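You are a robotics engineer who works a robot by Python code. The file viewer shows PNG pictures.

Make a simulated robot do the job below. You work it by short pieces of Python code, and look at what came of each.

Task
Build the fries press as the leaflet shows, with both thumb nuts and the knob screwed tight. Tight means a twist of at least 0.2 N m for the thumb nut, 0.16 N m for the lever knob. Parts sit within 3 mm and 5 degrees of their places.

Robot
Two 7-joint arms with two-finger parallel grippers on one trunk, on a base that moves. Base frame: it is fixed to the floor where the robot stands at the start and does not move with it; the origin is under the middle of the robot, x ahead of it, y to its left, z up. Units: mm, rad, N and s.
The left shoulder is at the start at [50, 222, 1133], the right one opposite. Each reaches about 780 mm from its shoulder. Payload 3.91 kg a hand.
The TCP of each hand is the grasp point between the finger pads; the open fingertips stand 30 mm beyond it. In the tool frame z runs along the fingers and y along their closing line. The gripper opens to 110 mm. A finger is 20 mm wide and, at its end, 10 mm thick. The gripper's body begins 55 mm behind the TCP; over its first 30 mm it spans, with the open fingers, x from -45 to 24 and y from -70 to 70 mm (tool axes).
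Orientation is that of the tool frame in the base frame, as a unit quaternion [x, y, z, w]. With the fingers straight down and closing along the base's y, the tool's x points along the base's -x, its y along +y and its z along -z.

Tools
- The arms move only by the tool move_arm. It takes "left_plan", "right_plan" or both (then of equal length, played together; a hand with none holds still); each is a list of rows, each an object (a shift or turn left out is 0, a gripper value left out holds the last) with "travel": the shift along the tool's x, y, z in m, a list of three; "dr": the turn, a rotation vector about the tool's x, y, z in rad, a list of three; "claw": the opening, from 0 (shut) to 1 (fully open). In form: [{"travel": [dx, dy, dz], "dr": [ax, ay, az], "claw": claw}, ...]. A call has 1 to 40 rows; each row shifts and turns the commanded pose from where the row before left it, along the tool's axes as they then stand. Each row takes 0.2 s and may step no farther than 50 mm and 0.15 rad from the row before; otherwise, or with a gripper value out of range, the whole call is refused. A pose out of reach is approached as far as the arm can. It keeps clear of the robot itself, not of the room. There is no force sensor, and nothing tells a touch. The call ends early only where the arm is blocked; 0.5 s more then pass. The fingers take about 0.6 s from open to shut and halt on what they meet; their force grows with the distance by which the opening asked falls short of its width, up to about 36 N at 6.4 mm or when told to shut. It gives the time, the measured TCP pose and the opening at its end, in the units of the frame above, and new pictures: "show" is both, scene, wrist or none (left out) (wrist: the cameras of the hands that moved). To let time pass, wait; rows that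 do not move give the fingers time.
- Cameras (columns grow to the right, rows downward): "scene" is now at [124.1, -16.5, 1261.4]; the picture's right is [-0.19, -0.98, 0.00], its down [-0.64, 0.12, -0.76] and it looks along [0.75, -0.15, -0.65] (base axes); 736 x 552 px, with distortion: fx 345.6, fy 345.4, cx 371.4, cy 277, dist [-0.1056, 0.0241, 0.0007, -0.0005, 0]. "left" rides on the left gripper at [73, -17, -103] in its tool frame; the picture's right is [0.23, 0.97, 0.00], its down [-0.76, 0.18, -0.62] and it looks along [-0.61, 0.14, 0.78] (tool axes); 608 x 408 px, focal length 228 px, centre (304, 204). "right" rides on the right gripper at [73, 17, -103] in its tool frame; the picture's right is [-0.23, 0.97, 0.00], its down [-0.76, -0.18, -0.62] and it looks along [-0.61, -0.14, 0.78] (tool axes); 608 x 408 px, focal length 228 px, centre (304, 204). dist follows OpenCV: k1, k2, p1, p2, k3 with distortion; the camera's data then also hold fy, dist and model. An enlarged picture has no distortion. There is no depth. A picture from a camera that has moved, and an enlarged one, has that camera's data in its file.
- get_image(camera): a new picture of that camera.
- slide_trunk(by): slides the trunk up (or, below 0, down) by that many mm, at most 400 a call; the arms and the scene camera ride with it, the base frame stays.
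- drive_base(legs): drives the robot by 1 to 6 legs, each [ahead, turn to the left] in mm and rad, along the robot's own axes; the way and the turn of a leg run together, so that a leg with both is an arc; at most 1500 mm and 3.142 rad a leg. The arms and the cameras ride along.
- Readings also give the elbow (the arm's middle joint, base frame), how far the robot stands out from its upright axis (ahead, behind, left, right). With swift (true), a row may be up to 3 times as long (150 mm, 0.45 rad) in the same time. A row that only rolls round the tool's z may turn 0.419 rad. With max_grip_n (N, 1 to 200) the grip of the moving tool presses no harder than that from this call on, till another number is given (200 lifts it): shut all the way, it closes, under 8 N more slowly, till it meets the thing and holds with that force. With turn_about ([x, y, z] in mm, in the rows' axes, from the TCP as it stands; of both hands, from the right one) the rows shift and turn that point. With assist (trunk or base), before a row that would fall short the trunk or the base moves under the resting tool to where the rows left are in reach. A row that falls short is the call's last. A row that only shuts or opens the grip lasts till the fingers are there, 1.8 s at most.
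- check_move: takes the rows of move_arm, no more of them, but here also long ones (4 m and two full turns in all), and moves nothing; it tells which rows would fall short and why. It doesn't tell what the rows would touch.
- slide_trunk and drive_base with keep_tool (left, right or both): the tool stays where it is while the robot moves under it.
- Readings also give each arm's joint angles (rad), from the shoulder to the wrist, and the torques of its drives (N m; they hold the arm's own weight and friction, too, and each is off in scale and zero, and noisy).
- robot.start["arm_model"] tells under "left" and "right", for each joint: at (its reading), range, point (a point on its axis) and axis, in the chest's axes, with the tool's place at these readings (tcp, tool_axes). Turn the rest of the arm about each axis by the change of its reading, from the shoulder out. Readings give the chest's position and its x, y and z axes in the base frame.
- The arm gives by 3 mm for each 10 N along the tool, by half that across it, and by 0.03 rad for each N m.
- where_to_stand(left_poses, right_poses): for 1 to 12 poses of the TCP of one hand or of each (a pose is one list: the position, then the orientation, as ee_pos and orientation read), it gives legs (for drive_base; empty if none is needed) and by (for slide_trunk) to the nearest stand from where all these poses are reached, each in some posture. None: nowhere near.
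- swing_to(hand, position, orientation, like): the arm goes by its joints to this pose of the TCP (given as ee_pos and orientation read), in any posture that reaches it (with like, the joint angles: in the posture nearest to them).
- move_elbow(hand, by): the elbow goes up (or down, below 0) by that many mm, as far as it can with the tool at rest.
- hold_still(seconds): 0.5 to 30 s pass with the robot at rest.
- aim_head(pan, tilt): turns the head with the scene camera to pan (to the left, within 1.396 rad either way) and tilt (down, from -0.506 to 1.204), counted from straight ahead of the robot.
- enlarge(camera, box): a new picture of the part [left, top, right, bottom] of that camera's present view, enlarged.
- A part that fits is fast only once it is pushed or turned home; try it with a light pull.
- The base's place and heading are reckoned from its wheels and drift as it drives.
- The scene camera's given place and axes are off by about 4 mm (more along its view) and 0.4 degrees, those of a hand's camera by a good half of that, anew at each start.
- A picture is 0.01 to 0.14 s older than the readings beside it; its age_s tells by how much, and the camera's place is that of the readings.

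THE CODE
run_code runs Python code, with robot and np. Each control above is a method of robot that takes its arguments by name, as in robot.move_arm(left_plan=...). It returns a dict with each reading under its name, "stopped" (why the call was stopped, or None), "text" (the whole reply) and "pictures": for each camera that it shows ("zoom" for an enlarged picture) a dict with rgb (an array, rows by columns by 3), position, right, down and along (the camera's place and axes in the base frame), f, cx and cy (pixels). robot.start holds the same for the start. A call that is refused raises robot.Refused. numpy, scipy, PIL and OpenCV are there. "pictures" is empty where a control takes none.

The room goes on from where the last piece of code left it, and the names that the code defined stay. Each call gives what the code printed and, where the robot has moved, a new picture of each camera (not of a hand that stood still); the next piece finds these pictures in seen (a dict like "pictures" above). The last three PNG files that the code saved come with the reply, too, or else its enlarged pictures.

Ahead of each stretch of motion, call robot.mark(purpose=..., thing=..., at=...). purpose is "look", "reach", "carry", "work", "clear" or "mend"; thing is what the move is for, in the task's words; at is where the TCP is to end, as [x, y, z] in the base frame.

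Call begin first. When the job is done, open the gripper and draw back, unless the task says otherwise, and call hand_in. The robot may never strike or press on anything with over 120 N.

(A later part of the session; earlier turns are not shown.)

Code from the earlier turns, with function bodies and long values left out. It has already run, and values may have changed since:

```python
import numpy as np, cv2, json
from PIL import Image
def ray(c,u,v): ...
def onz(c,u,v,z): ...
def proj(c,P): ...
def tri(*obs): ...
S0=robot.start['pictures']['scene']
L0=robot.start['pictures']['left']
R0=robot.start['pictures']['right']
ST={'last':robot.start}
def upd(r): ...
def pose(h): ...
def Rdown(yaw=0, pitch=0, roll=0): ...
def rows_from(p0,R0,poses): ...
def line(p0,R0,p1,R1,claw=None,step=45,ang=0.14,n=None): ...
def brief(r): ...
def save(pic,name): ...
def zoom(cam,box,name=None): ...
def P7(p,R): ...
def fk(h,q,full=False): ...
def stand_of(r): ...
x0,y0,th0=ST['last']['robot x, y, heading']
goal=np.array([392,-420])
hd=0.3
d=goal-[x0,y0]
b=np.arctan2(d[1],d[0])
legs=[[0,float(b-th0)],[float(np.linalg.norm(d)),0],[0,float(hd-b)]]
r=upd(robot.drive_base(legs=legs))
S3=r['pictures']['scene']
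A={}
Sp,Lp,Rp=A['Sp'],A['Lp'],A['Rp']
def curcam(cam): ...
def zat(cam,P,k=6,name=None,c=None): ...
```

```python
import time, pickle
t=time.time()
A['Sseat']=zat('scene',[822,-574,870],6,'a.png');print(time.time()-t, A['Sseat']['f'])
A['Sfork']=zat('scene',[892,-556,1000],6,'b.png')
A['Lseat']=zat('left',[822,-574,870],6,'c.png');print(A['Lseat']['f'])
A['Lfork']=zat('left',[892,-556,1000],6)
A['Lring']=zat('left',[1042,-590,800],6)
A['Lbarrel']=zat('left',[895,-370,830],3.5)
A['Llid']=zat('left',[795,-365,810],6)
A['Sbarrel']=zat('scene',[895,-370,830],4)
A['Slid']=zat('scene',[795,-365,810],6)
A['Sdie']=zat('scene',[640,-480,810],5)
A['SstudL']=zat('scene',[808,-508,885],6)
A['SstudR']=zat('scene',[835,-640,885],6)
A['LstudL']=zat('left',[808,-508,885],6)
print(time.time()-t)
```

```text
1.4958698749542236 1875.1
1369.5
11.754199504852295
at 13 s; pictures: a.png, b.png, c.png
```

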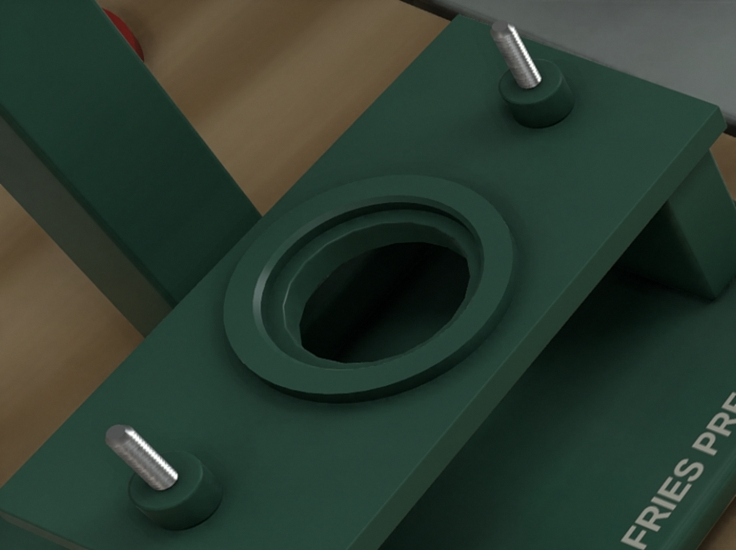

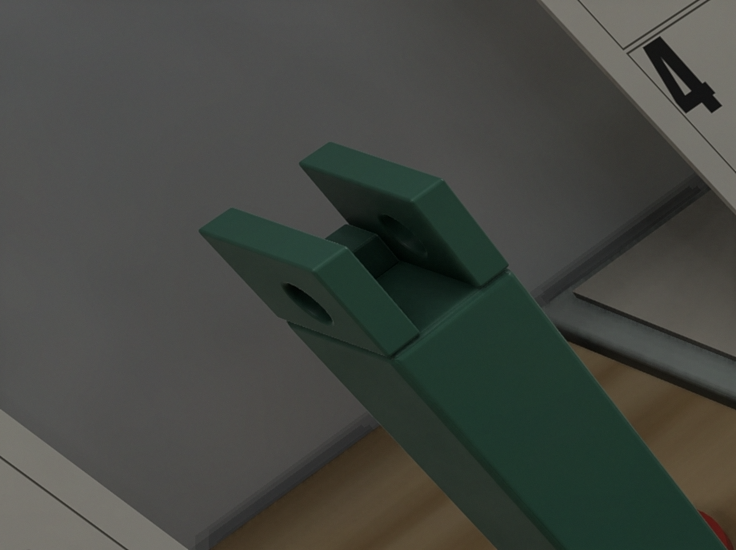

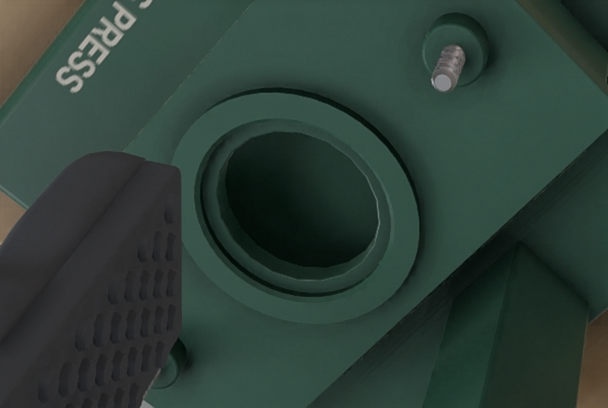

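```python
robot.mark(purpose='reach',thing='tray and the other parts of the fries press',at=[720,-618,1185])
r=upd(robot.drive_base(legs=[[0,1.08]]))
print(r['text'])
```

```text
time: 16.0
left_ee_pos: [629.0, -46.2, 1121.9]
left_orientation: [-0.148, 0.989, 0.0, 0.0]
left_finger_gap: 110.0
left_joint angles: [2.016, 1.115, -1.415, 2.068, -1.108, 1.946, -2.084]
left_joint torques: [10.64, -2.28, 5.78, -2.73, 0.04, 0.05, -0.07]
left_elbow: [424.9, 128.3, 1200.7]
right_ee_pos: [721.9, -620.8, 1185.5]
right_orientation: [-0.148, 0.989, 0.0, 0.0]
right_finger_gap: 110.3
right_joint angles: [0.279, 2.1, 0.391, 2.087, -0.754, 1.831, -2.48]
right_joint torques: [3.76, 6.98, 3.06, -3.63, -0.08, -0.04, -0.05]
right_elbow: [549.6, -838.6, 1288.4]
trunk travel left (down, up): [-373.0, 109.0]
robot x, y, heading: [387.7, -388.5, 0.295]
stands out: [375.0, 293.0, 545.0, 550.0]
chest position: [389.9, -390.1, 1131.0]
chest axes: [[0.9563, 0.2923, -0.0001], [-0.2923, 0.9563, 0.0002], [0.0001, -0.0002, 1.0]]
head pan, tilt: [-0.194, 1.049]
at 16 s; pictures: scene, right, left
```

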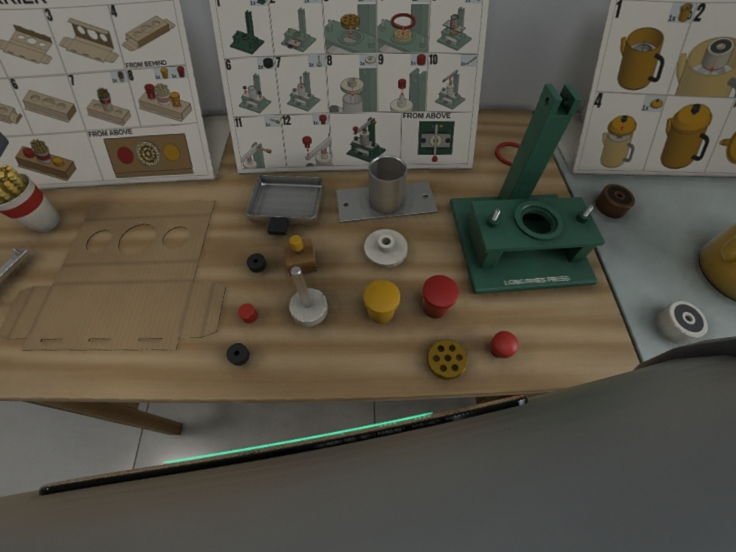

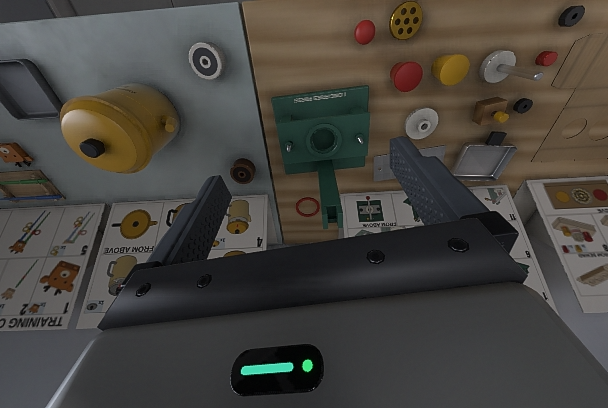

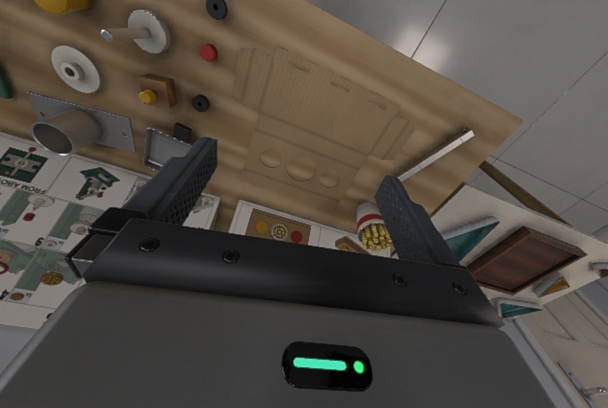

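```python
B={'S':seen['scene'],'L':seen['left'],'R':seen['right']}
def bright(pic,g=1.6): 
    return np.clip(pic['rgb'].astype(float)*g,0,255).astype(np.uint8)
z1=zoom('scene',[265,0,385,60]);z2=zoom('scene',[365,0,485,110]);z3=zoom('scene',[225,90,345,175]);z4=zoom('scene',[340,90,475,175]);z5=zoom('scene',[215,30,345,120])
Image.fromarray(np.vstack([np.hstack([bright(z1),bright(z2)]),np.hstack([bright(z3),bright(z4)])])).save('a.png')
Image.fromarray(bright(z5)).save('b.png')
```

```text
at 16 s; pictures: a.png, b.png
```

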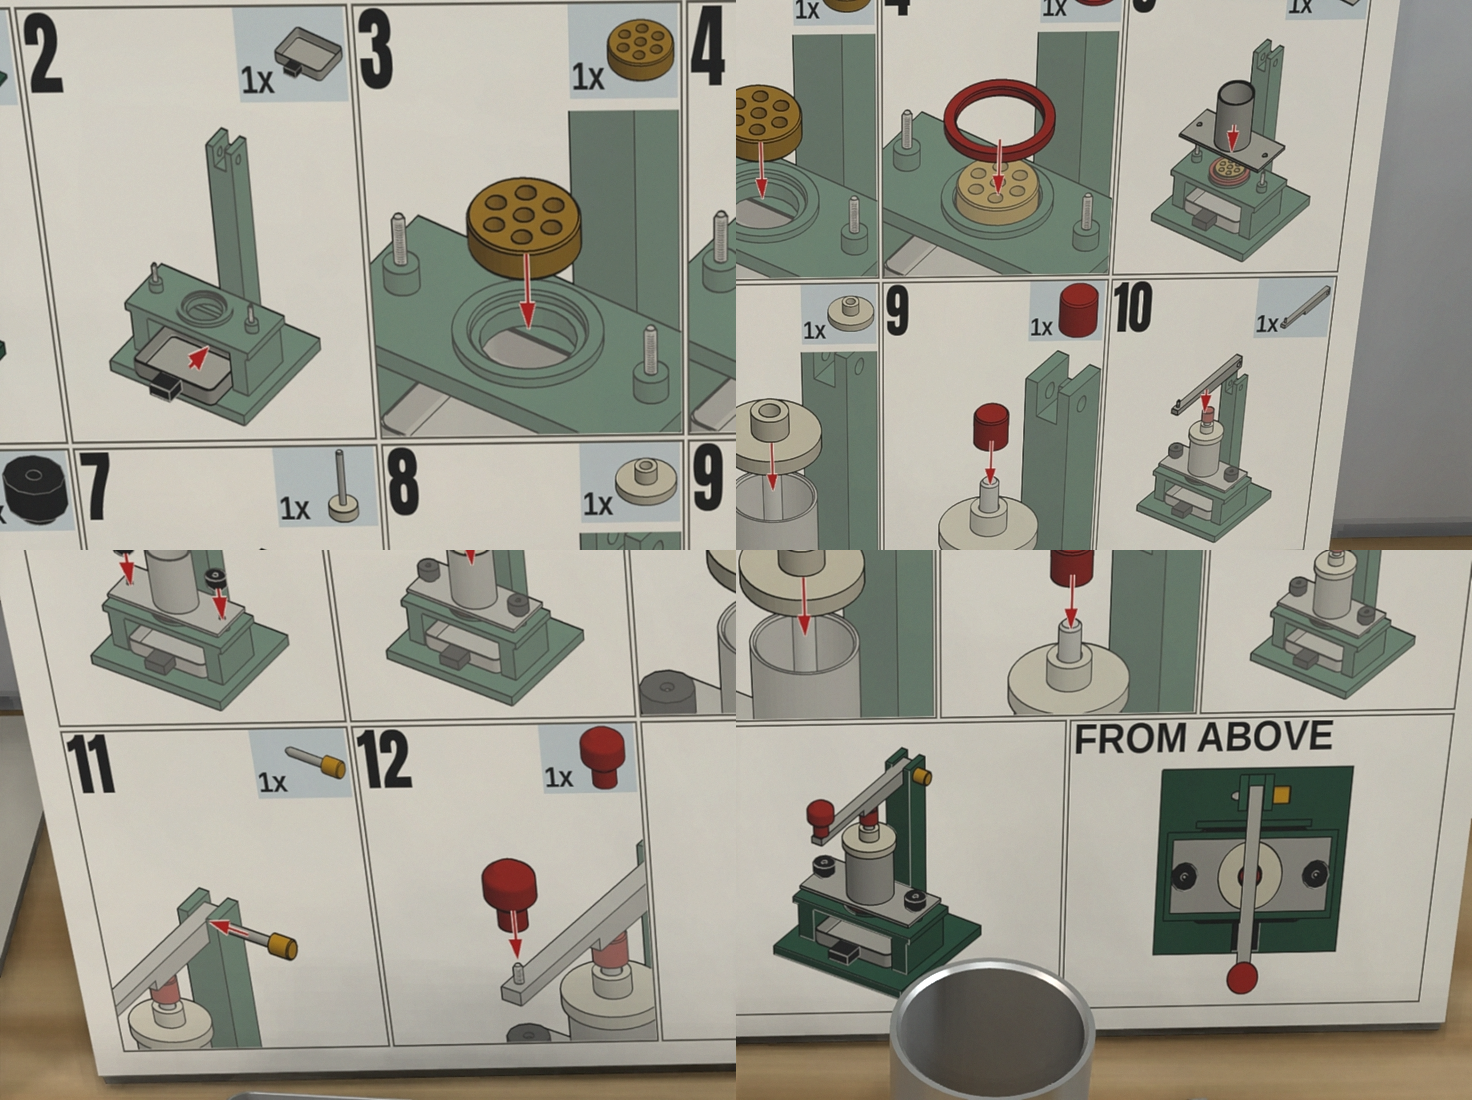

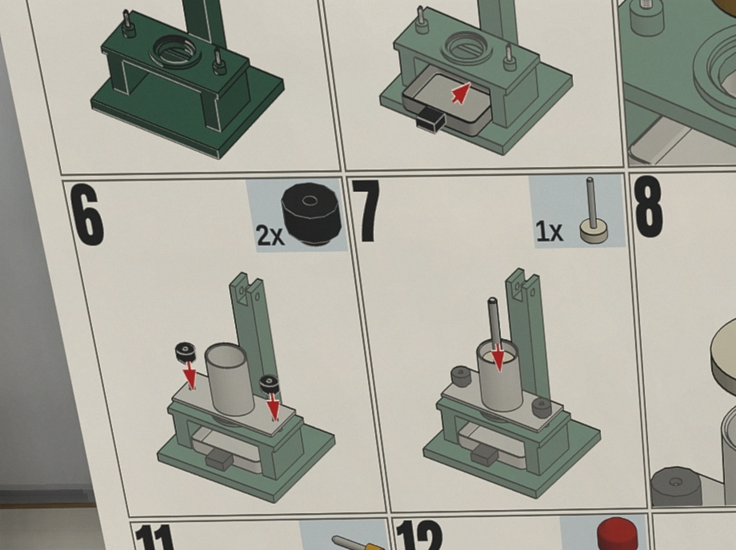

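```python
S,L,R_=B['S'],B['L'],B['R']
rough={}
for n,obs in dict(
 nut1=[(S,238,352),(L,216,7),(R_,573,15)],
 nut2=[(S,256,261),(L,200,103),(R_,524,105)],
 cap=[(S,247,311),(L,207,51),(R_,548,58)],
 pin=[(S,295,240),(L,145,96),(R_,504,117)],
 lid=[(S,386,240),(L,69,72),(R_,425,125)],
 rod=[(S,296,271),(L,104,35),(R_,537,76)],
 die=[(S,447,358),(R_,408,20)],
 knob=[(S,505,343),(R_,365,30)],
 cupR=[(S,441,290),(R_,408,75)],
 cupY=[(S,382,296),(R_,456,68)],
 barrel=[(S,387,169),(L,52,137)],
 handle=[(S,278,224),(L,182,131),(R_,499,137)],
 seat=[(S,537,219),(R_,325,141)],
 studL=[(S,498,210),(R_,361,141)],
 studR=[(S,591,207),(R_,287,148)],
 ).items():
    P,e=tri(*obs);rough[n]=P;print(n,P,e)
def mont(pics,name,cols=2,g=1.5,scale=1):
    ims=[p if isinstance(p,np.ndarray) else bright(p,g) for p in pics]
    if scale!=1: ims=[cv2.resize(i,None,fx=scale,fy=scale,interpolation=cv2.INTER_AREA if scale<1 else cv2.INTER_CUBIC) for i in ims]
    H=max(i.shape[0] for i in ims);W=max(i.shape[1] for i in ims);rows=(len(ims)+cols-1)//cols
    out=np.zeros((H*rows,W*cols,3),np.uint8)
    for k,i in enumerate(ims): out[k//cols*H:k//cols*H+i.shape[0],k%cols*W:k%cols*W+i.shape[1]]=i
    Image.fromarray(out).save(name)
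def zv(cam,P,k=6,c=None,tag=None):
    z=zat(cam,P,k,c=c);z['cam']=cam;z['tag']=tag or cam+'%.1f'%ST['last']['time'];return z
for n in ('nut1','nut2','cap','pin','lid','rod','die','knob','seat','barrel','handle'):
    for cam,key in (('scene','S'),('left','L'),('right','R')):
        u,v=proj(B[key],rough[n]);H,W=B[key]['rgb'].shape[:2]
        if 0<u<W and 0<v<H: B[key+n]=zv(cam,rough[n],6,B[key])
print(B.keys())
mont([B['Shandle'],B['Sdie'],B['Sseat'],B['Rseat']],'a.png')
```

```text
nut1 [ 609.39  -193.163  814.418] [3.56, 2.08, 2.36]
nut2 [ 745.217 -180.068  814.009] [3.77, 2.03, 2.4]
cap [ 666.437 -189.714  813.852] [4.29, 2.07, 2.8]
pin [ 758.324 -243.363  856.591] [3.43, 1.88, 2.11]
lid [ 795.806 -364.091  822.016] [3.01, 2.9, 2.49]
rod [ 685.797 -270.342  902.785] [4.67, 3.4, 2.59]
die [ 632.234 -453.308  804.028] [0.24, 0.24]
knob [ 650.983 -524.035  822.369] [1.29, 1.29]
cupR [ 707.262 -439.423  841.611] [1.87, 1.87]
cupY [ 690.515 -364.328  844.494] [0.82, 0.82]
barrel [ 884.071 -353.828  878.008] [1.36, 1.36]
handle [ 809.838 -196.045  818.586] [1.84, 0.95, 1.2]
seat [ 824.546 -571.328  863.247] [0.03, 0.03]
studL [ 811.291 -507.399  886.878] [1.18, 1.18]
studR [ 835.825 -642.9    884.482] [1.84, 1.84]
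dict_keys(['S', 'L', 'R', 'Snut1', 'Lnut1', 'Rnut1', 'Snut2', 'Lnut2', 'Rnut2', 'Scap', 'Lcap', 'Rcap', 'Spin', 'Lpin', 'Rpin', 'Slid', 'Llid', 'Rlid', 'Srod', 'Lrod', 'Rrod', 'Sdie', 'Rdie', 'Sknob', 'Rknob', 'Sseat', 'Rseat', 'Sbarrel', 'Lbarrel', 'Rbarrel', 'Shandle', 'Lhandle', 'Rhandle'])
at 16 s; pictures: a.png
```

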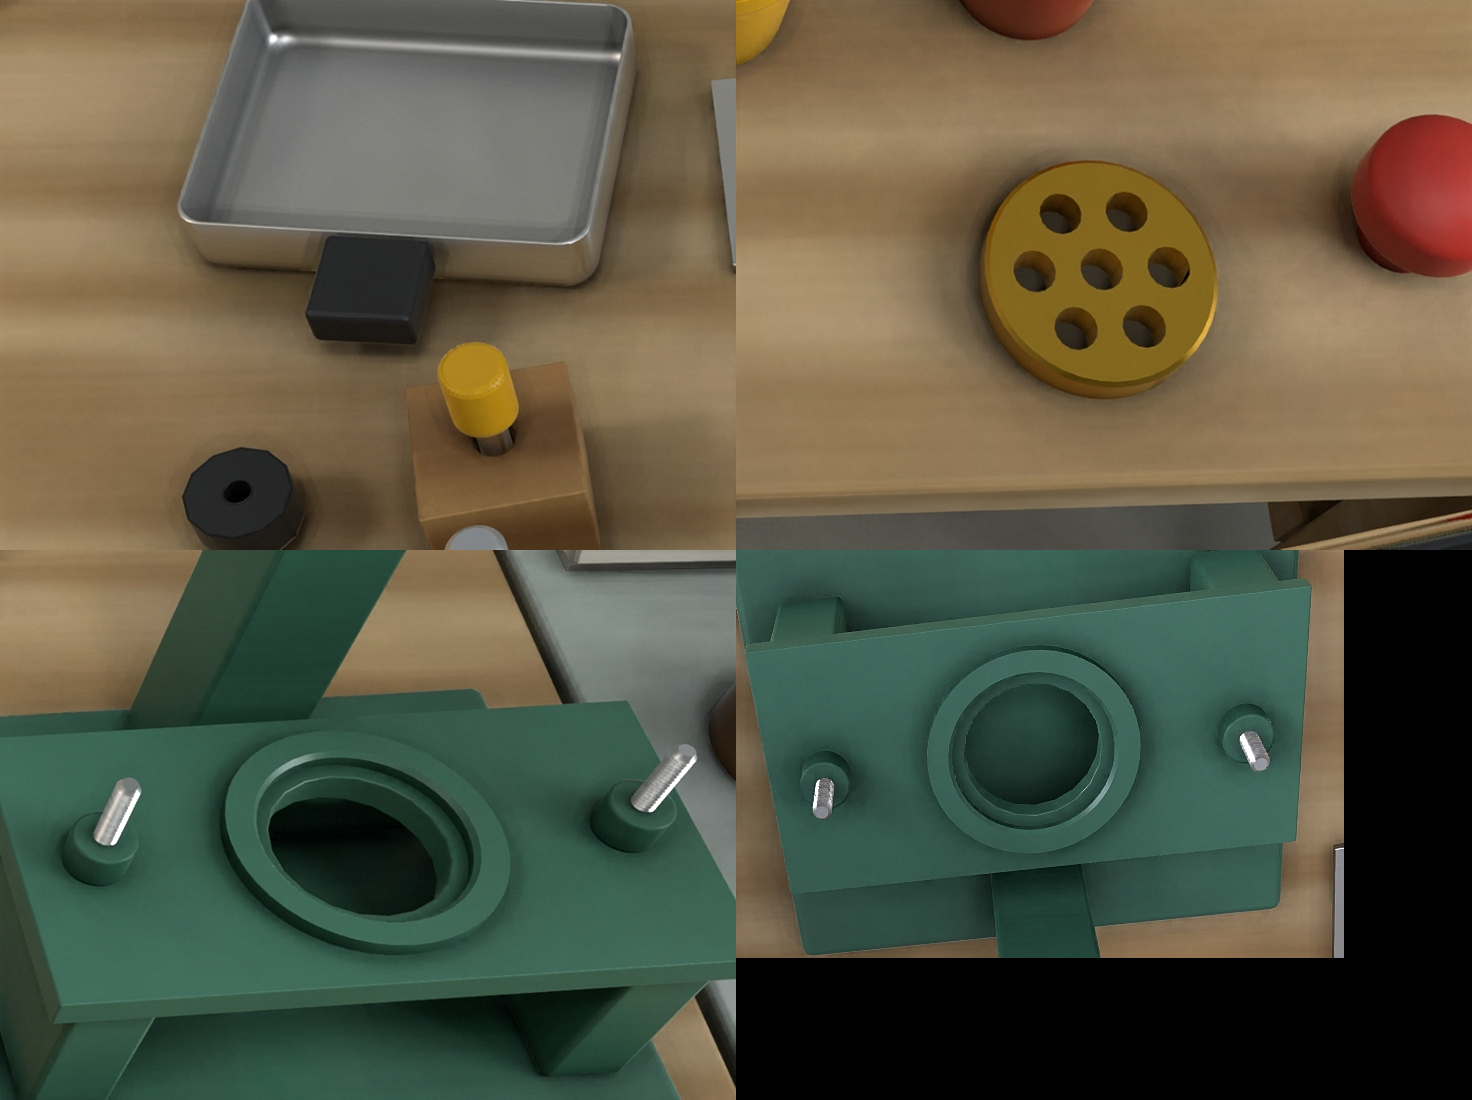

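```python
def crop(v,P,h=120,s=1.0):
    # a square cut around the projection of P, as a view of its own
    u,w=proj(v,P);u0,w0=int(round(u-h)),int(round(w-h))
    M=np.array([[s,0,-u0*s+(s-1)/2],[0,s,-w0*s+(s-1)/2]],float);n=int(2*h*s)
    o=dict(v);o['rgb']=cv2.warpAffine(v['rgb'],M,(n,n),flags=cv2.INTER_CUBIC)
    o['f']=v['f']*s;o['cx']=v['cx']*s+M[0,2];o['cy']=v['cy']*s+M[1,2];o.pop('fy',None);return o
C={};L_=[]
for key in 'SLR':
    for n in ('nut1','nut2','cap','pin','lid','rod'):
        C[key+n]=crop(B[key+n],rough[n],120);L_.append(C[key+n])
mont(L_,'a.png',cols=6)
```

```text
at 16 s; pictures: a.png
```

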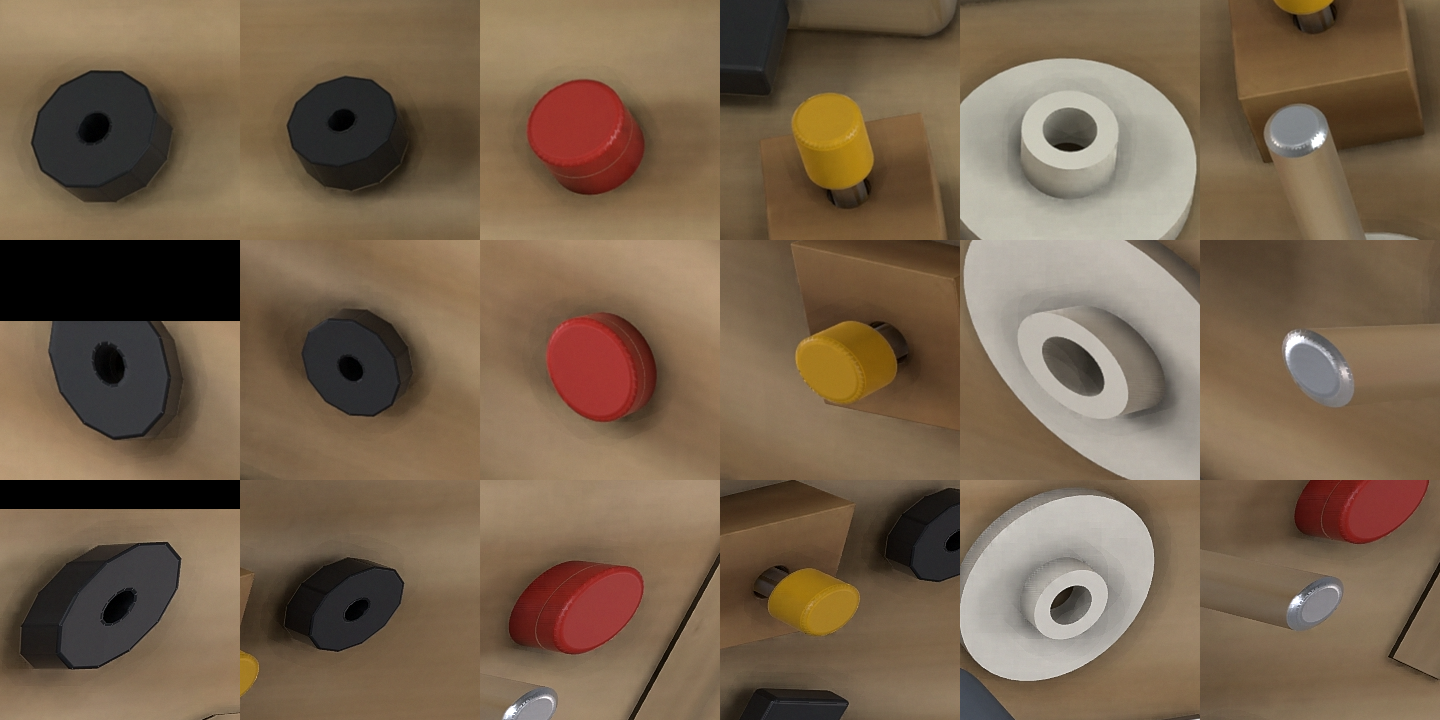

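```python
lib=r'''
import numpy as np, cv2
from scipy.spatial.transform import Rotation as Rot
from scipy.ndimage import map_coordinates
def rodr(w):
    t=np.sqrt(w[0]*w[0]+w[1]*w[1]+w[2]*w[2])
    K=np.array([[0,-w[2],w[1]],[w[2],0,-w[0]],[-w[1],w[0],0]])
    if t<1e-9: return np.eye(3)+K
    return np.eye(3)+np.sin(t)/t*K+(1-np.cos(t))/t/t*K@K
def camRT(v):
    if '_M' not in v:
        M=np.array([v['right'],v['down'],v['along']],float).T
        U,_,Vt=np.linalg.svd(M);v['_M']=U@Vt
    return v['_M'],np.array(v['position'],float)
def corrected(v,*cs):
    M,p=camRT(v)
    for c in cs:
        p=p+M@c[:3];M=M@rodr(c[3:]/1000)
    return M,p
def pj(v,M,p,P):
    X=(np.atleast_2d(P)-p)@M
    return np.stack([v['f']*X[:,0]/X[:,2]+v['cx'],v['f']*X[:,1]/X[:,2]+v['cy']],1)
class Fit:
    def __init__(s): s.x={};s.prior={};s.blocks=[];s.fixed=set()
    def par(s,n,val,sig=None,keep=False):
        if keep and n in s.x: return
        s.x[n]=np.atleast_1d(np.array(val,float)).copy()
        s.prior[n]=(s.x[n].copy(),np.ones_like(s.x[n])*(np.array(sig,float) if sig is not None else 1e3))
    def viewpars(s,v):
        s.par('cal_'+v['cam'],np.zeros(6),[3,3,5,6,6,6] if v['cam']=='scene' else [2,2,3,4,4,4],keep=True)
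        s.par('t_'+v['tag'],np.zeros(6),[.25,.25,.25,.8,.8,.8],keep=True)
        return ['cal_'+v['cam'],'t_'+v['tag']]
    def cam(s,v):
        return corrected(v,*[s.x[n] for n in s.viewpars(v)])
    def fix(s,v):
        M,p=s.cam(v);o=dict(v);o.pop('_M',None)
        o.update(position=p,right=M[:,0],down=M[:,1],along=M[:,2]);return o
    def point(s,v,uv,names,fn=None,sig=1.5,label=''):
        if isinstance(names,str): names=[names]
        fn=fn or (lambda P:P[:3]);vp=s.viewpars(v);uv=np.array(uv,float)
        def res(c,t,*a):
            M,p=corrected(v,c,t);return (pj(v,M,p,fn(*a))[0]-uv)/sig
        b=dict(names=vp+names,res=res,kind='pt',v=v,label=label or names[0],fn=fn,own=names,uv=uv,sig=sig);s.blocks.append(b);return b
    def edge(s,v,names,fn,sig=1.0,label='',pol=None):
        # fn(cam position,*params)->(points, tangents)
        if isinstance(names,str): names=[names]
        vp=s.viewpars(v);b=dict(names=vp+names,kind='edge',v=v,fn=fn,own=names,sig=sig,label=label or names[0],obs=None,pol=pol)
        def res(c,t,*a):
            if b['obs'] is None: return np.zeros(0)
            M,p=corrected(v,c,t);P,T=fn(p,*a);idx,q,n=b['obs']
            return ((pj(v,M,p,P[idx])-q)*n).sum(1)/sig/np.sqrt(max(1,len(P)/8))
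        b['res']=res;s.blocks.append(b);return b
    def snap(s,w=6,blocks=None,thr=2.0,blur=1.0):
        for b in (blocks if blocks is not None else s.blocks):
            if b['kind']!='edge' or b.get('frozen'): continue
            v=b['v'];M,p=s.cam(v);P,T=b['fn'](p,*[s.x[n] for n in b['own']])
            q=pj(v,M,p,P);t=pj(v,M,p,P+0.05*T)-q;t/=np.linalg.norm(t,axis=1)[:,None]+1e-12;n=np.stack([-t[:,1],t[:,0]],1)
            key='_g%.1f'%blur
            if key not in v: v[key]=cv2.GaussianBlur(np.sqrt(v['rgb'].astype(np.float32))*16,(0,0),blur)
            im=v[key];d=np.arange(-w-1,w+1.01,.5);H,W=im.shape[:2]
            prof=0
            for o in (-2,0,2):
                X=q[:,None,:]+n[:,None,:]*d[None,:,None]+o*t[:,None,:]
                prof=prof+cv2.remap(im,X[...,0].astype(np.float32),X[...,1].astype(np.float32),cv2.INTER_LINEAR,borderMode=cv2.BORDER_REPLICATE)/3
            gr=(prof[:,2:]-prof[:,:-2]);dd=d[1:-1]
            g=np.linalg.norm(gr,axis=2)/1.7 if b['pol'] is None else np.maximum(0,gr@np.array(b['pol'],float))
            k=np.argmax(g*np.exp(-.5*(dd/(w*.9))**2),1);I=np.arange(len(k))
            for _ in range(3):
                k=np.clip(k,1,len(dd)-2);k=k+(g[I,k+1]>g[I,k]).astype(int)-((g[I,k-1]>g[I,k])&(g[I,k+1]<=g[I,k])).astype(int)
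            ok=(k>0)&(k<len(dd)-1);k=np.clip(k,1,len(dd)-2)
            a0,a1,a2=g[I,k-1],g[I,k],g[I,k+1];off=dd[k]+.5*np.clip((a0-a2)/(2*(a0-2*a1+a2)-1e-9),-1,1)
            ok&=(a1>thr)&(q[:,0]>w)&(q[:,0]<W-w)&(q[:,1]>w)&(q[:,1]<H-w)
            if v.get('mask') is not None:
                ok&=v['mask'][np.clip(q[:,1].astype(int),0,H-1),np.clip(q[:,0].astype(int),0,W-1)]==0
            b['obs']=(I[ok],(q+n*off[:,None])[ok],n[ok]);b['N']=len(P)
    def solve(s,free=None,blocks=None,it=6,c=1.5):
        blocks=s.blocks if blocks is None else blocks
        used=[n for n in s.x if any(n in b['names'] for b in blocks) and n not in s.fixed and (free is None or n in free)]
        off={};N=0
        for n in used: off[n]=N;N+=len(s.x[n])
        for _ in range(it):
            H=np.zeros((N,N));g=np.zeros(N)
            for n in used:
                m,sg=s.prior[n];i=np.arange(off[n],off[n]+len(m));H[i,i]+=1/sg**2;g[i]+=(s.x[n]-m)/sg**2
            for b in blocks:
                if not any(n in off for n in b['names']): continue
                a=[s.x[n] for n in b['names']];r=b['res'](*a)
                if len(r)==0: continue
                k=np.sqrt(max(1,b.get('N',1)/8));wt=1/(1+(r*k/c/(2 if b['kind']!='edge' else 1))**2)
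                cols=[];idx=[]
                for j,n in enumerate(b['names']):
                    if n not in off: continue
                    for e in range(len(a[j])):
                        if s.prior[n][1][e]<1e-5: continue
                        aa=list(a);aa[j]=a[j].copy();aa[j][e]+=1e-4;cols.append((b['res'](*aa)-r)/1e-4);idx.append(off[n]+e)
                J=np.array(cols).T;H[np.ix_(idx,idx)]+=J.T@(J*wt[:,None]);g[idx]+=J.T@(r*wt)
            dx=-np.linalg.solve(H,g)
            for n in used: s.x[n]=s.x[n]+dx[off[n]:off[n]+len(s.x[n])]
            if np.abs(dx).max()<2e-3: break
        Cv=np.sqrt(np.diag(np.linalg.inv(H)));s.sd={n:Cv[off[n]:off[n]+len(s.x[n])] for n in used}
    def refine(s,ws=(8,5,3),free=None,blocks=None,thr=2.0):
        for w in ws:
            s.snap(w,blocks,thr);s.solve(free,blocks,it=4,c=max(1.,w/3))
    def report(s,blocks=None,lim=0):
        for b in (s.blocks if blocks is None else blocks):
            r=b['res'](*[s.x[n] for n in b['names']])
            if b['kind']=='edge':
                r=r*b['sig']*np.sqrt(max(1,b.get('N',1)/8))
                if len(r)==0 or np.median(np.abs(r))>lim: print(' ',b['v']['tag'],b['label'],len(r),'/',b.get('N'),'med|r| %.2f mean %.2f'%((np.median(np.abs(r)),r.mean()) if len(r) else (0,0)))
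            elif np.abs(r).max()*b.get('sig',1)>lim: print(' ',b['v']['tag'] if 'v' in b else '',b['label'],np.round(r*b.get('sig',1),1))
    def show(s,*names):
        for n in names: print(n,np.round(s.x[n],3),'+-',np.round(s.sd[n],2) if n in getattr(s,'sd',{}) else '')
    def draw(s,v,g=1.5,scale=1,blocks=None,obs=True):
        im=np.clip(v['rgb']*float(g),0,255).astype(np.uint8)
        if scale!=1: im=cv2.resize(im,None,fx=scale,fy=scale,interpolation=cv2.INTER_CUBIC)
        im=np.ascontiguousarray(im);M,p=s.cam(v)
        def dot(q,col,r=1):
            for u in np.atleast_2d(q):
                if np.all(np.abs(u)<1e4): cv2.circle(im,tuple(int(round(((k+.5)*scale-.5)*16)) for k in u),int(r*16),col,-1,cv2.LINE_AA,4)
        for b in (s.blocks if blocks is None else blocks):
            if b.get('v') is not v: continue
            a=[s.x[n] for n in b['own']]
            if b['kind']=='edge':
                dot(pj(v,M,p,b['fn'](p,*a)[0]),(255,0,255),.9)
            else: dot(b['uv'],(255,255,0),2);dot(pj(v,M,p,b['fn'](*a)),(255,0,255),1)
        return im
def frame(n):
    n=np.array(n,float);n=n/np.linalg.norm(n);a=np.array([1.,0,0]) if abs(n[0])<.9 else np.array([0,1.,0])
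    a=a-n*(a@n);a/=np.linalg.norm(a);return a,np.cross(n,a),n
def circ(c,r,n=(0,0,1),a0=0,a1=360,N=40,cam=None):
    # with cam, angles count from the side that faces the camera
    a,b,n=frame(n);c=np.array(c,float)
    if cam is not None:
        a=cam-c;a=a-n*(a@n);a/=np.linalg.norm(a);b=np.cross(n,a)
    th=np.radians(a0+(a1-a0)*(np.arange(N)+.5)/N)[:,None]
    return c+r*(np.cos(th)*a+np.sin(th)*b),-np.sin(th)*a+np.cos(th)*b
def seg(A,B,N=12):
    A=np.array(A,float);B=np.array(B,float);t=((np.arange(N)+.5)/N)[:,None]
    return A+(B-A)*t,np.tile((B-A)/np.linalg.norm(B-A),(N,1))
def sil(cam,A,B,r,N=10,side=(1,-1)):
    A=np.array(A,float);B=np.array(B,float);n=(B-A)/np.linalg.norm(B-A);a=cam-A;a=a-n*(a@n);d=np.linalg.norm(a);a/=d;b=np.cross(n,a)
    o=[]
    for sg in side:
        e=r*(r/d*a+sg*np.sqrt(1-(r/d)**2)*b);o.append(seg(A+e,B+e,N) if sg>0 else seg(B+e,A+e,N))
    return cat(*o)
def cat(*o): return np.vstack([k[0] for k in o]),np.vstack([k[1] for k in o])
'''
open('fitlib.py','w').write(lib);exec(lib)
F=Fit()
pts=dict(S=[(94,127),(342,120),(576,115),(828,118),(1070,129),(1296,124)],L=[(109,363),(350,368),(588,370),(827,370),(1073,366),(1314,367)],R=[(119,606),(357,610),(603,609),(830,609),(1070,604),(1318,604)])
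for j,n in enumerate(('nut1','nut2','cap','pin','lid','rod')):
    F.par(n,rough[n])
    for i,key in enumerate('SLR'):
        u,v=pts[key][j];F.point(C[key+n],(u-240*j,v-240*i),n)
for n,a,b in (('studL',(129,786-550),(1260-736,763-550)),('studR',(686,752-550),(822-736,812-550)),('bFL',(62,1005-550),(1311-736,586-550)),('bBR',(627,702-550),(793-736,893-550))):
    F.par(n,tri((B['Sseat'],*a),(B['Rseat'],*b))[0]);F.point(B['Sseat'],a,n);F.point(B['Rseat'],b,n)
F.solve(it=10);F.report(lim=1)
F.show('cal_scene','cal_left','cal_right','nut1','nut2','cap','pin','lid','rod','studL','studR','bFL','bBR')
```

```text
scene16.0 nut2 [ 0.1 -1.1]
  right16.0 nut2 [-0.4 -2.1]
  scene16.0 cap [-0.9  1.3]
  right16.0 cap [-0.2  1.3]
cal_scene [ 1.838  0.513  2.132  6.259  3.371 -1.871] +- [1.87 1.78 2.23 3.67 3.45 2.9 ]
cal_left [ 0.384 -0.15   0.151  0.374  1.401  1.948] +- [1.87 1.63 2.24 3.32 3.48 2.93]
cal_right [ 0.507  0.53  -0.647  1.67   0.303  0.515] +- [1.91 1.61 2.22 3.11 3.31 2.76]
nut1 [ 609.807 -193.156  816.976] +- [1.99 2.04 3.87]
nut2 [ 746.605 -180.192  816.447] +- [2.36 2.14 3.94]
cap [ 667.865 -189.572  818.46 ] +- [2.09 2.06 3.87]
pin [ 760.523 -244.172  857.659] +- [2.3  1.91 3.55]
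lid [ 797.332 -364.967  820.536] +- [2.52 1.86 3.91]
rod [ 686.138 -269.476  903.798] +- [1.97 1.79 3.15]
studL [ 809.846 -507.338  893.638] +- [2.54 1.94 3.58]
studR [ 834.252 -639.611  894.118] +- [2.96 2.52 4.06]
bFL [ 764.94  -496.687  866.75 ] +- [2.33 1.93 3.64]
bBR [ 878.127 -650.08   866.601] +- [3.41 2.71 4.47]
at 16 s; pictures: none, as the robot has not moved
```

```python
def toolpt(h,x,r=None):
    r=r or ST['last'];return np.array(r[h+'_ee_pos'])+Rot.from_quat(r[h+'_orientation']).apply(x)
ims=[];FT={}
for h,key in (('right','R'),('left','L')):
    p,R=pose(h);print(h,R.inv().apply(B[key]['position']-p),R.inv().apply(B[key]['right']),R.inv().apply(B[key]['down']),R.inv().apply(B[key]['along']),B[key]['f'])
    for sg in (-1,1):
        g=ST['last'][h+'_finger_gap']/2
        z=zv(h,toolpt(h,[0,sg*g,5]),3.5,B[key]);FT[h,sg]=z;im=bright(z,2.2).copy()
        for x in (-10,10):
            for zz in (30,0,-30):
                u=proj(z,toolpt(h,[x,sg*g,zz]));cv2.circle(im,(int(round(u[0])),int(round(u[1]))),2,(255,0,0),-1)
        ims.append(im)
mont(ims,'a.png')
```

```text
right [  73.137   19.358 -102.3  ] [-0.229  0.973  0.001] [-0.761 -0.179 -0.623] [-0.606 -0.144  0.782] 228.4
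left [  71.749  -16.416 -103.2  ] [ 0.227  0.974 -0.001] [-0.763  0.177 -0.622] [-0.606  0.142  0.783] 228.4
at 16 s; pictures: a.png
```

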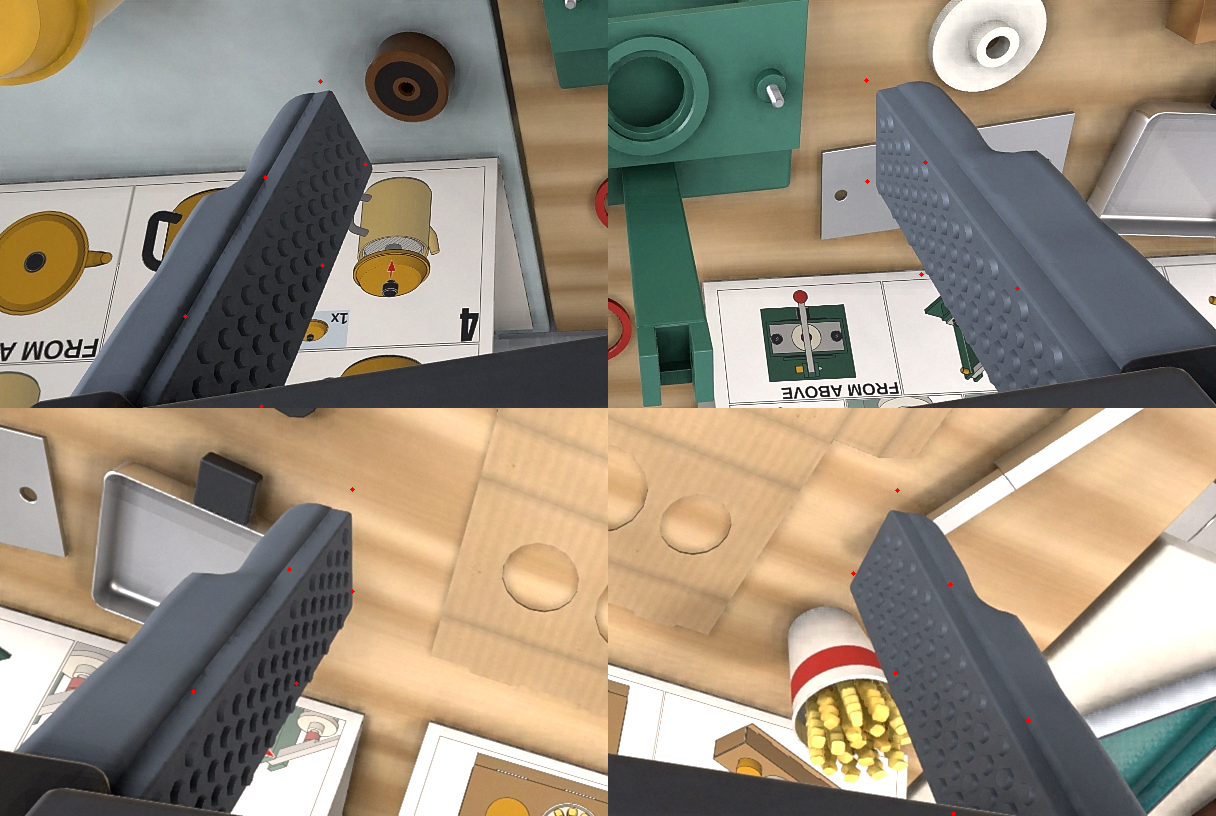

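```python
def T_cam(c):
    M,p=camRT(c);T=np.eye(4);T[:3,:3]=M;T[:3,3]=p;return T
def T_pq(p,q):
    T=np.eye(4);T[:3,:3]=Rot.from_quat(q).as_matrix();T[:3,3]=p;return T
def pr(T): return np.r_[T[:3,3],Rot.from_matrix(T[:3,:3]).as_rotvec()*1000]
inv=np.linalg.inv
rd={0:(T_pq([400.2,-46.4,1122.4],[0.001,1,0.001,0]),T_pq([248.8,-317.3,1184.7],[0,1,0,0.001]),L0,R0,S0),
    12.8:(T_pq([805.9,-435.1,1120.9],[0.381,0.925,0,0]),T_pq([343.7,-790.4,1185.0],[0.38,0.925,0.001,0.001]),A['L'],A['R'],A['S']),
    16:(T_pq([629.0,-46.2,1121.9],[-0.148,0.989,0,0]),T_pq([721.9,-620.8,1185.5],[-0.148,0.989,0,0]),B['L'],B['R'],B['S'])}
for t,(tl,tr,l,r_,s_) in rd.items():
    print(t,'mountL',pr(inv(tl)@T_cam(l)),'mountR',pr(inv(tr)@T_cam(r_)))
    print('   L in S',pr(inv(T_cam(s_))@T_cam(l)),'R in S',pr(inv(T_cam(s_))@T_cam(r_)))
    print('   tL in S',pr(inv(T_cam(s_))@tl),'tR in S',pr(inv(T_cam(s_))@tr))
print(B['L']['position'],B['Lcap']['position'],curcam('left')['position'],ST['last']['left_ee_pos'],ST['last']['left_orientation'])
print(robot.get_image(camera='left')['text'])
```

```text
0 mountL [  71.564  -17.837 -102.936 -564.827 -450.305 1284.728] mountR [  71.69    17.4   -105.244 -475.898 -603.038 1725.114]
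   L in S [   7.626 -108.521  183.231 -418.423  271.817 2794.317] R in S [  267.979   -90.492    62.518   -41.773  -298.91  -3100.397]
   tL in S [ -23.695  -73.464  300.812 -722.394  593.342 1287.376] tR in S [ 271.243  -58.345  186.913 -719.816  592.076 1285.361]
12.8 mountL [  71.979  -16.473 -104.7   -567.222 -452.692 1286.719] mountR [  72.754   18.796 -103.531 -475.531 -605.185 1724.736]
   L in S [-280.592  -81.023   55.141 -331.878 -211.398 2765.202] R in S [  267.35   -135.329    13.82    -32.234   235.152 -3101.707]
   tL in S [-310.527  -87.328  179.554 -435.944  359.196 1344.842] tR in S [ 271.46  -148.796  140.969 -437.61   356.095 1343.835]
16 mountL [  71.749  -16.416 -103.2   -566.423 -448.84  1288.339] mountR [  73.137   19.358 -102.3   -477.016 -603.929 1725.351]
   L in S [-279.245  -82.187   56.324 -334.619 -206.754 2765.29 ] R in S [  267.022  -135.087    14.284   -34.236   234.49  -3102.028]
   tL in S [-309.149  -89.034  179.314 -435.841  358.908 1343.475] tR in S [ 271.954 -149.54   140.6   -435.841  358.908 1343.475]
[ 565.2  -82.9 1225.1] [ 565.2  -82.9 1225.1] [ 565.2  -82.9 1225.1] [629.0, -46.2, 1121.9] [-0.148, 0.989, 0.0, 0.0]
taken
at 16 s; pictures: none, as the robot has not moved
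```

```python
ims=[]
for h,key in (('right','R'),('left','L')):
    for sg in (-1,1):
        z=zv(h,toolpt(h,[0,sg*55,28]),6,B[key]);FT[h,sg]=crop(z,toolpt(h,[0,sg*55,28]),120,1.5);ims.append(bright(FT[h,sg],2.4))
mont(ims,'a.png',cols=4)
B['Stray']=zv('scene',[855,-195,810],5,B['S']);B['Ltray']=zv('left',[855,-195,810],6,B['L']);B['Rtray']=zv('right',[855,-195,810],6,B['R'])
B['Spress']=zv('scene',[800,-575,825],4,B['S']);B['Rpress']=zv('right',[810,-575,830],4.5,B['R'])
mont([B['Stray'],B['Rtray'],B['Spress'],B['Rpress']],'b.png')
```

```text
at 16 s; pictures: a.png, b.png
```

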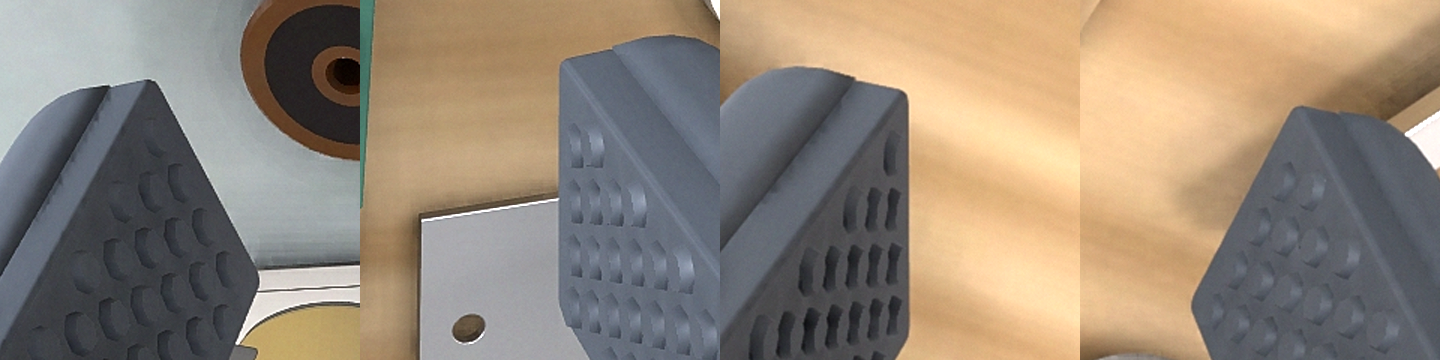

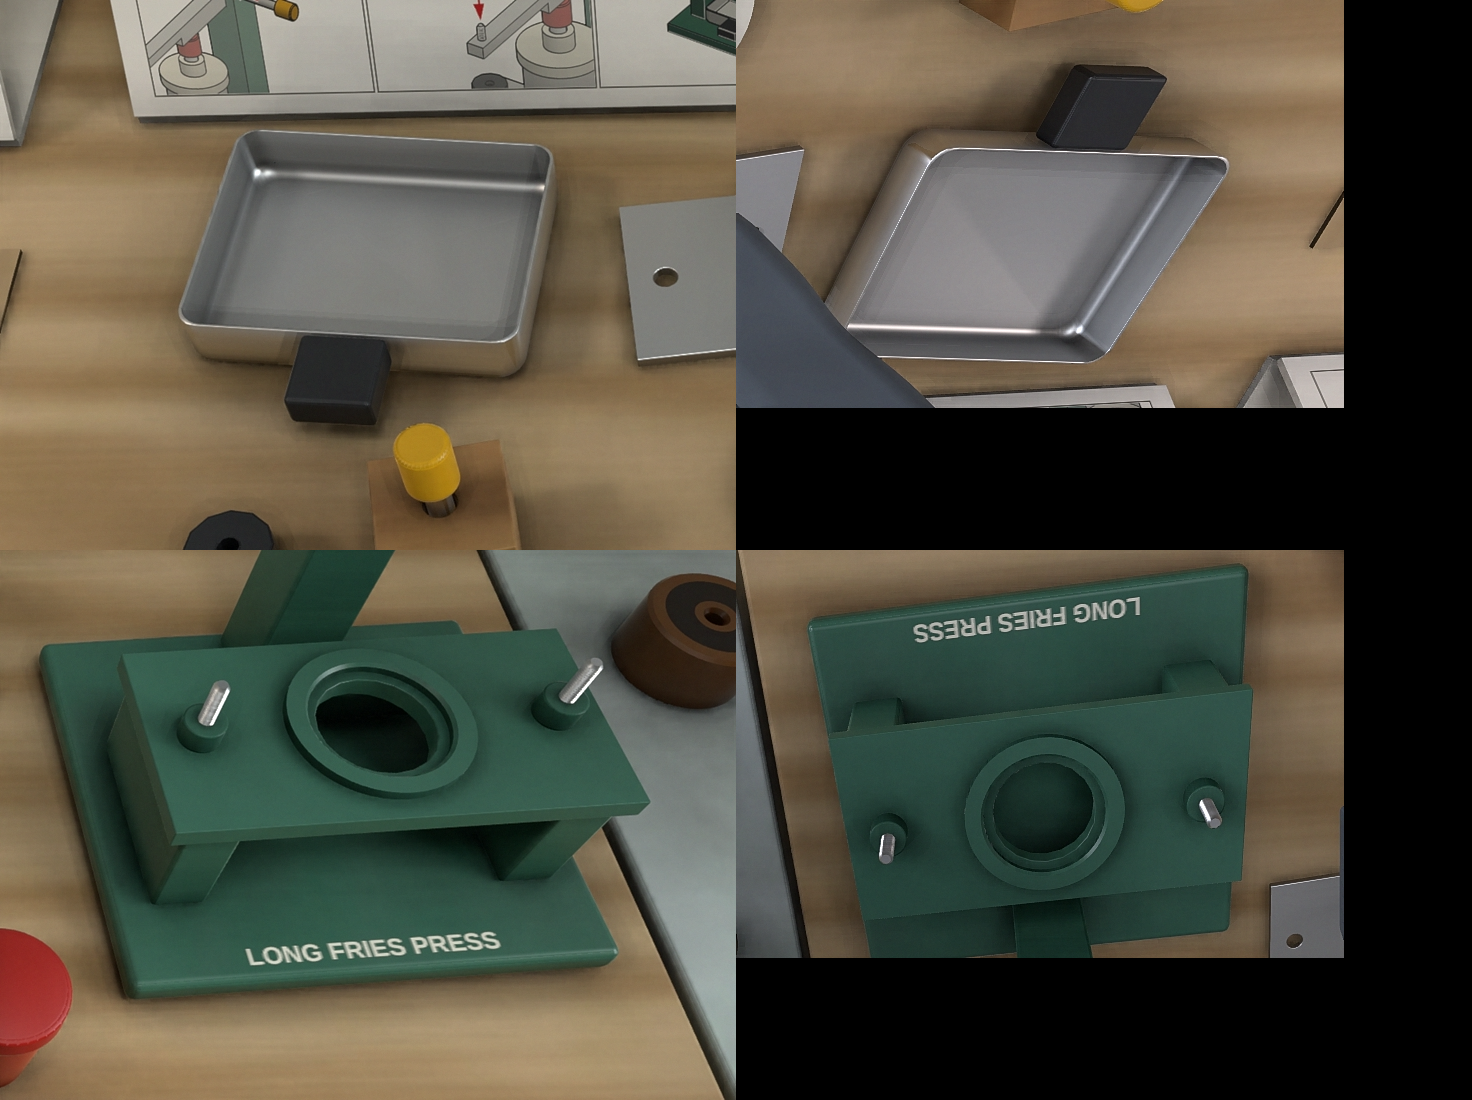

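```python
MOUNT={'right':dict(position=np.array([73,17,-103.]),right=[-0.229,0.973,0.0],down=[-0.762,-0.179,-0.623],along=[-0.606,-0.143,0.782]),
       'left':dict(position=np.array([73,-17,-103.]),right=[0.228,0.974,0.0],down=[-0.762,0.178,-0.622],along=[-0.606,0.142,0.783])}
def inhand(v):
    # the same picture, as seen in its own tool frame
    if '_ih' not in v:
        o={k:v[k] for k in ('rgb','f','cx','cy')};o.update(MOUNT[v['cam']]);o['cam']='X'+v['cam'];o['tag']='zero';o['src']=v['tag'];v['_ih']=o
    return v['_ih']
def newfit():
    F=Fit()
    F.par('t_zero',np.zeros(6),1e-6);F.fixed.add('t_zero')
    for h in ('left','right'): F.par('cal_X'+h,np.zeros(6),[2,2,3,4,4,4])
    return F
_vp=Fit.viewpars
def viewpars(s,v):
    s.par('cal_'+v['cam'],np.zeros(6),[3,3,5,6,6,6] if v['cam']=='scene' else [2.5,2.5,3,4,4,4],keep=True)
    s.par('t_'+v['tag'],np.zeros(6),[.55,.55,.55,1.5,1.5,1.5],keep=True)
    return ['cal_'+v['cam'],'t_'+v['tag']]
Fit.viewpars=viewpars
def toolT(v,c,t,X):
    M,p=corrected(v,c,t);Mx,px=corrected(MOUNT[v['cam']],X);Rm=M@Mx.T
    return Rm,p-Rm@px
def tie(F,v,r):
    # the TCP reading r belongs to the hand camera's view v
    h=v['cam'];p0=np.array(r[h+'_ee_pos']);R0_=Rot.from_quat(r[h+'_orientation']).as_matrix()
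    def res(c,t,X):
        Rm,p=toolT(v,c,t,X);D=R0_.T@Rm
        return np.r_[(p-p0)/.55,np.array([D[2,1]-D[1,2],D[0,2]-D[2,0],D[1,0]-D[0,1]])*500/1.5]
    b=dict(names=F.viewpars(v)+['cal_X'+h],res=res,kind='tie',label='tie '+v['tag']);F.blocks.append(b);return b
def truetool(F,v):
    Rm,p=toolT(v,*[F.x[n] for n in F.viewpars(v)],F.x['cal_X'+v['cam']]);return p,Rot.from_matrix(Rm)
old=F;F=newfit()
for b in old.blocks:
    F.par(b['own'][0],old.x[b['own'][0]],keep=True);F.point(b['v'],b['uv'],b['own'])
F.par('tipw',[8.5,30,0],[2,.5,.4])
for (h,sg),(a,b) in {('right',-1):((151,78),(261,281)),('right',1):((560-360,59),(559-360,303)),('left',-1):((908-720,92),(910-720,332)),('left',1):((1295-1080,105),(1189-1080,303))}.items():
    v=inhand(FT[h,sg])
    F.point(v,a,'tipw',lambda w,sg=sg:np.array([w[0],sg*(55+w[2]),w[1]]),sig=2.5);F.point(v,b,'tipw',lambda w,sg=sg:np.array([-w[0],sg*(55+w[2]),w[1]]),sig=2.5)
tie(F,B['Lcap'],ST['last']);tie(F,B['Rcap'],ST['last'])
F.solve(it=10);F.report(lim=1.5)
F.show('cal_scene','cal_left','cal_right','cal_Xleft','cal_Xright','tipw','nut1','nut2','cap','pin','lid','rod','studL','studR','bFL','bBR')
def t2(*obs):
    P,e=tri(*[(F.fix(v),a,b) for v,a,b in obs]);return P,e
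Sp_,Rp_=B['Spress'],B['Rpress'];yaw=np.arctan2(*(F.x['studL']-F.x['studR'])[[0,1]]*[-1,1]);c0=(F.x['studL']+F.x['studR'])/2*[1,1,0];print(yaw,c0)
def toP(P): return Rot.from_euler('z',-yaw).apply(P-c0)
for n,a,b in (('baseFL',(128,984),(1245,567)),('baseFR',(616,950),(810,621)),('baseBL',(44,648),(1228,930)),('legLin',(199,901),(1171,666)),('legLout',(155,902),(1213,660)),('legRin',(500,879),(900,699)),('legRout',(547,879),(857,703)),('brFL',(176,834),(1252,689)),('brFR',(649,800),(830,738)),('brBL',(122,655),(1242,879)),('brBR',(557,630),(865,919))):
    P,e=t2((Sp_,a[0],a[1]-550),(Rp_,b[0]-736,b[1]-550));print(n,toP(P),e)
for n,a,b in (('rimFL',(177,322),(1234,157)),('rimFR',(524,342),(932,148)),('rimBL',(243,129),(1102,363)),('hFL',(285,398),(1167,77)),('hFR',(376,402),(1094,74)),('hBL',(303,337),(1126,148)),('hBR',(386,341),(1056,147))):
    print(n,t2((B['Stray'],*a),(B['Rtray'],b[0]-736,b[1])))
```

```text
right16.0 nut2 [-0.5 -1.8]
  zero tipw [1.6 1.6]
  zero tipw [-1.5 -2. ]
  zero tipw [ 0.6 -1.8]
cal_scene [ 3.862  2.065  1.506  5.188  2.969 -3.3  ] +- [1.49 1.47 1.57 3.44 3.14 2.23]
cal_left [ 0.21  -2.584 -1.297  0.149  1.337  0.483] +- [0.84 0.86 1.14 2.58 2.67 1.98]
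cal_right [-1.829 -0.718  0.001  2.53   1.838 -0.385] +- [0.82 0.86 1.13 2.4  2.38 1.96]
cal_Xleft [ 0.581 -1.739 -0.903  0.542  1.059  1.551] +- [0.46 0.49 0.93 2.55 2.61 1.41]
cal_Xright [ 0.194 -1.757  0.335  2.281  1.331 -0.478] +- [0.41 0.46 0.92 2.36 2.33 1.39]
tipw [ 9.46  29.781  0.017] +- [0.09 0.47 0.32]
nut1 [ 607.907 -195.235  815.789] +- [0.91 0.88 1.96]
nut2 [ 744.86  -182.081  815.294] +- [1.1  0.94 2.01]
cap [ 666.038 -191.572  817.29 ] +- [0.97 0.9  1.96]
pin [ 758.9   -246.157  856.598] +- [1.03 0.88 1.75]
lid [ 795.793 -367.054  819.694] +- [1.15 0.95 1.94]
rod [ 684.505 -271.627  902.763] +- [0.85 0.83 1.52]
studL [ 808.394 -509.444  893.072] +- [1.21 0.88 2.04]
studR [ 832.655 -641.401  894.018] +- [1.59 0.97 2.6 ]
bFL [ 763.521 -498.88   866.144] +- [1.08 0.92 2.02]
bBR [ 876.328 -651.712  866.632] +- [1.92 1.1  2.91]
0.18182578189312992 [ 820.524 -575.423    0.   ]
baseFL [-72.897  93.959 809.141] [1.66, 1.66]
baseFR [-74.564 -91.843 814.442] [1.23, 1.23]
baseBL [ 97.892  93.947 810.514] [0.74, 0.74]
legLin [-40.266  61.484 815.702] [0.54, 0.54]
legLout [-41.041  79.399 817.853] [0.23, 0.23]
legRin [-39.455 -58.667 815.578] [0.12, 0.12]
legRout [-39.594 -78.393 813.826] [0.31, 0.31]
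brFL [-42.043  85.575 865.162] [0.03, 0.03]
brFR [-42.413 -84.547 867.802] [0.54, 0.54]
brBL [ 40.702  86.186 866.177] [0.01, 0.01]
brBR [ 40.37  -84.635 867.258] [0.22, 0.22]
rimFL (array([ 826.149, -142.945,  817.363]), [0.07, 0.07])
rimFR (array([ 829.407, -256.203,  818.627]), [0.39, 0.39])
rimBL (array([ 913.909, -140.5  ,  818.316]), [0.71, 0.71])
hFL (array([ 799.085, -185.975,  817.742]), [0.19, 0.19])
hFR (array([ 798.272, -215.863,  821.424]), [0.18, 0.18])
hBL (array([ 825.285, -184.442,  816.872]), [0.49, 0.49])
hBR (array([ 825.792, -211.702,  818.283]), [0.83, 0.83])
at 16 s; pictures: none, as the robot has not moved
```

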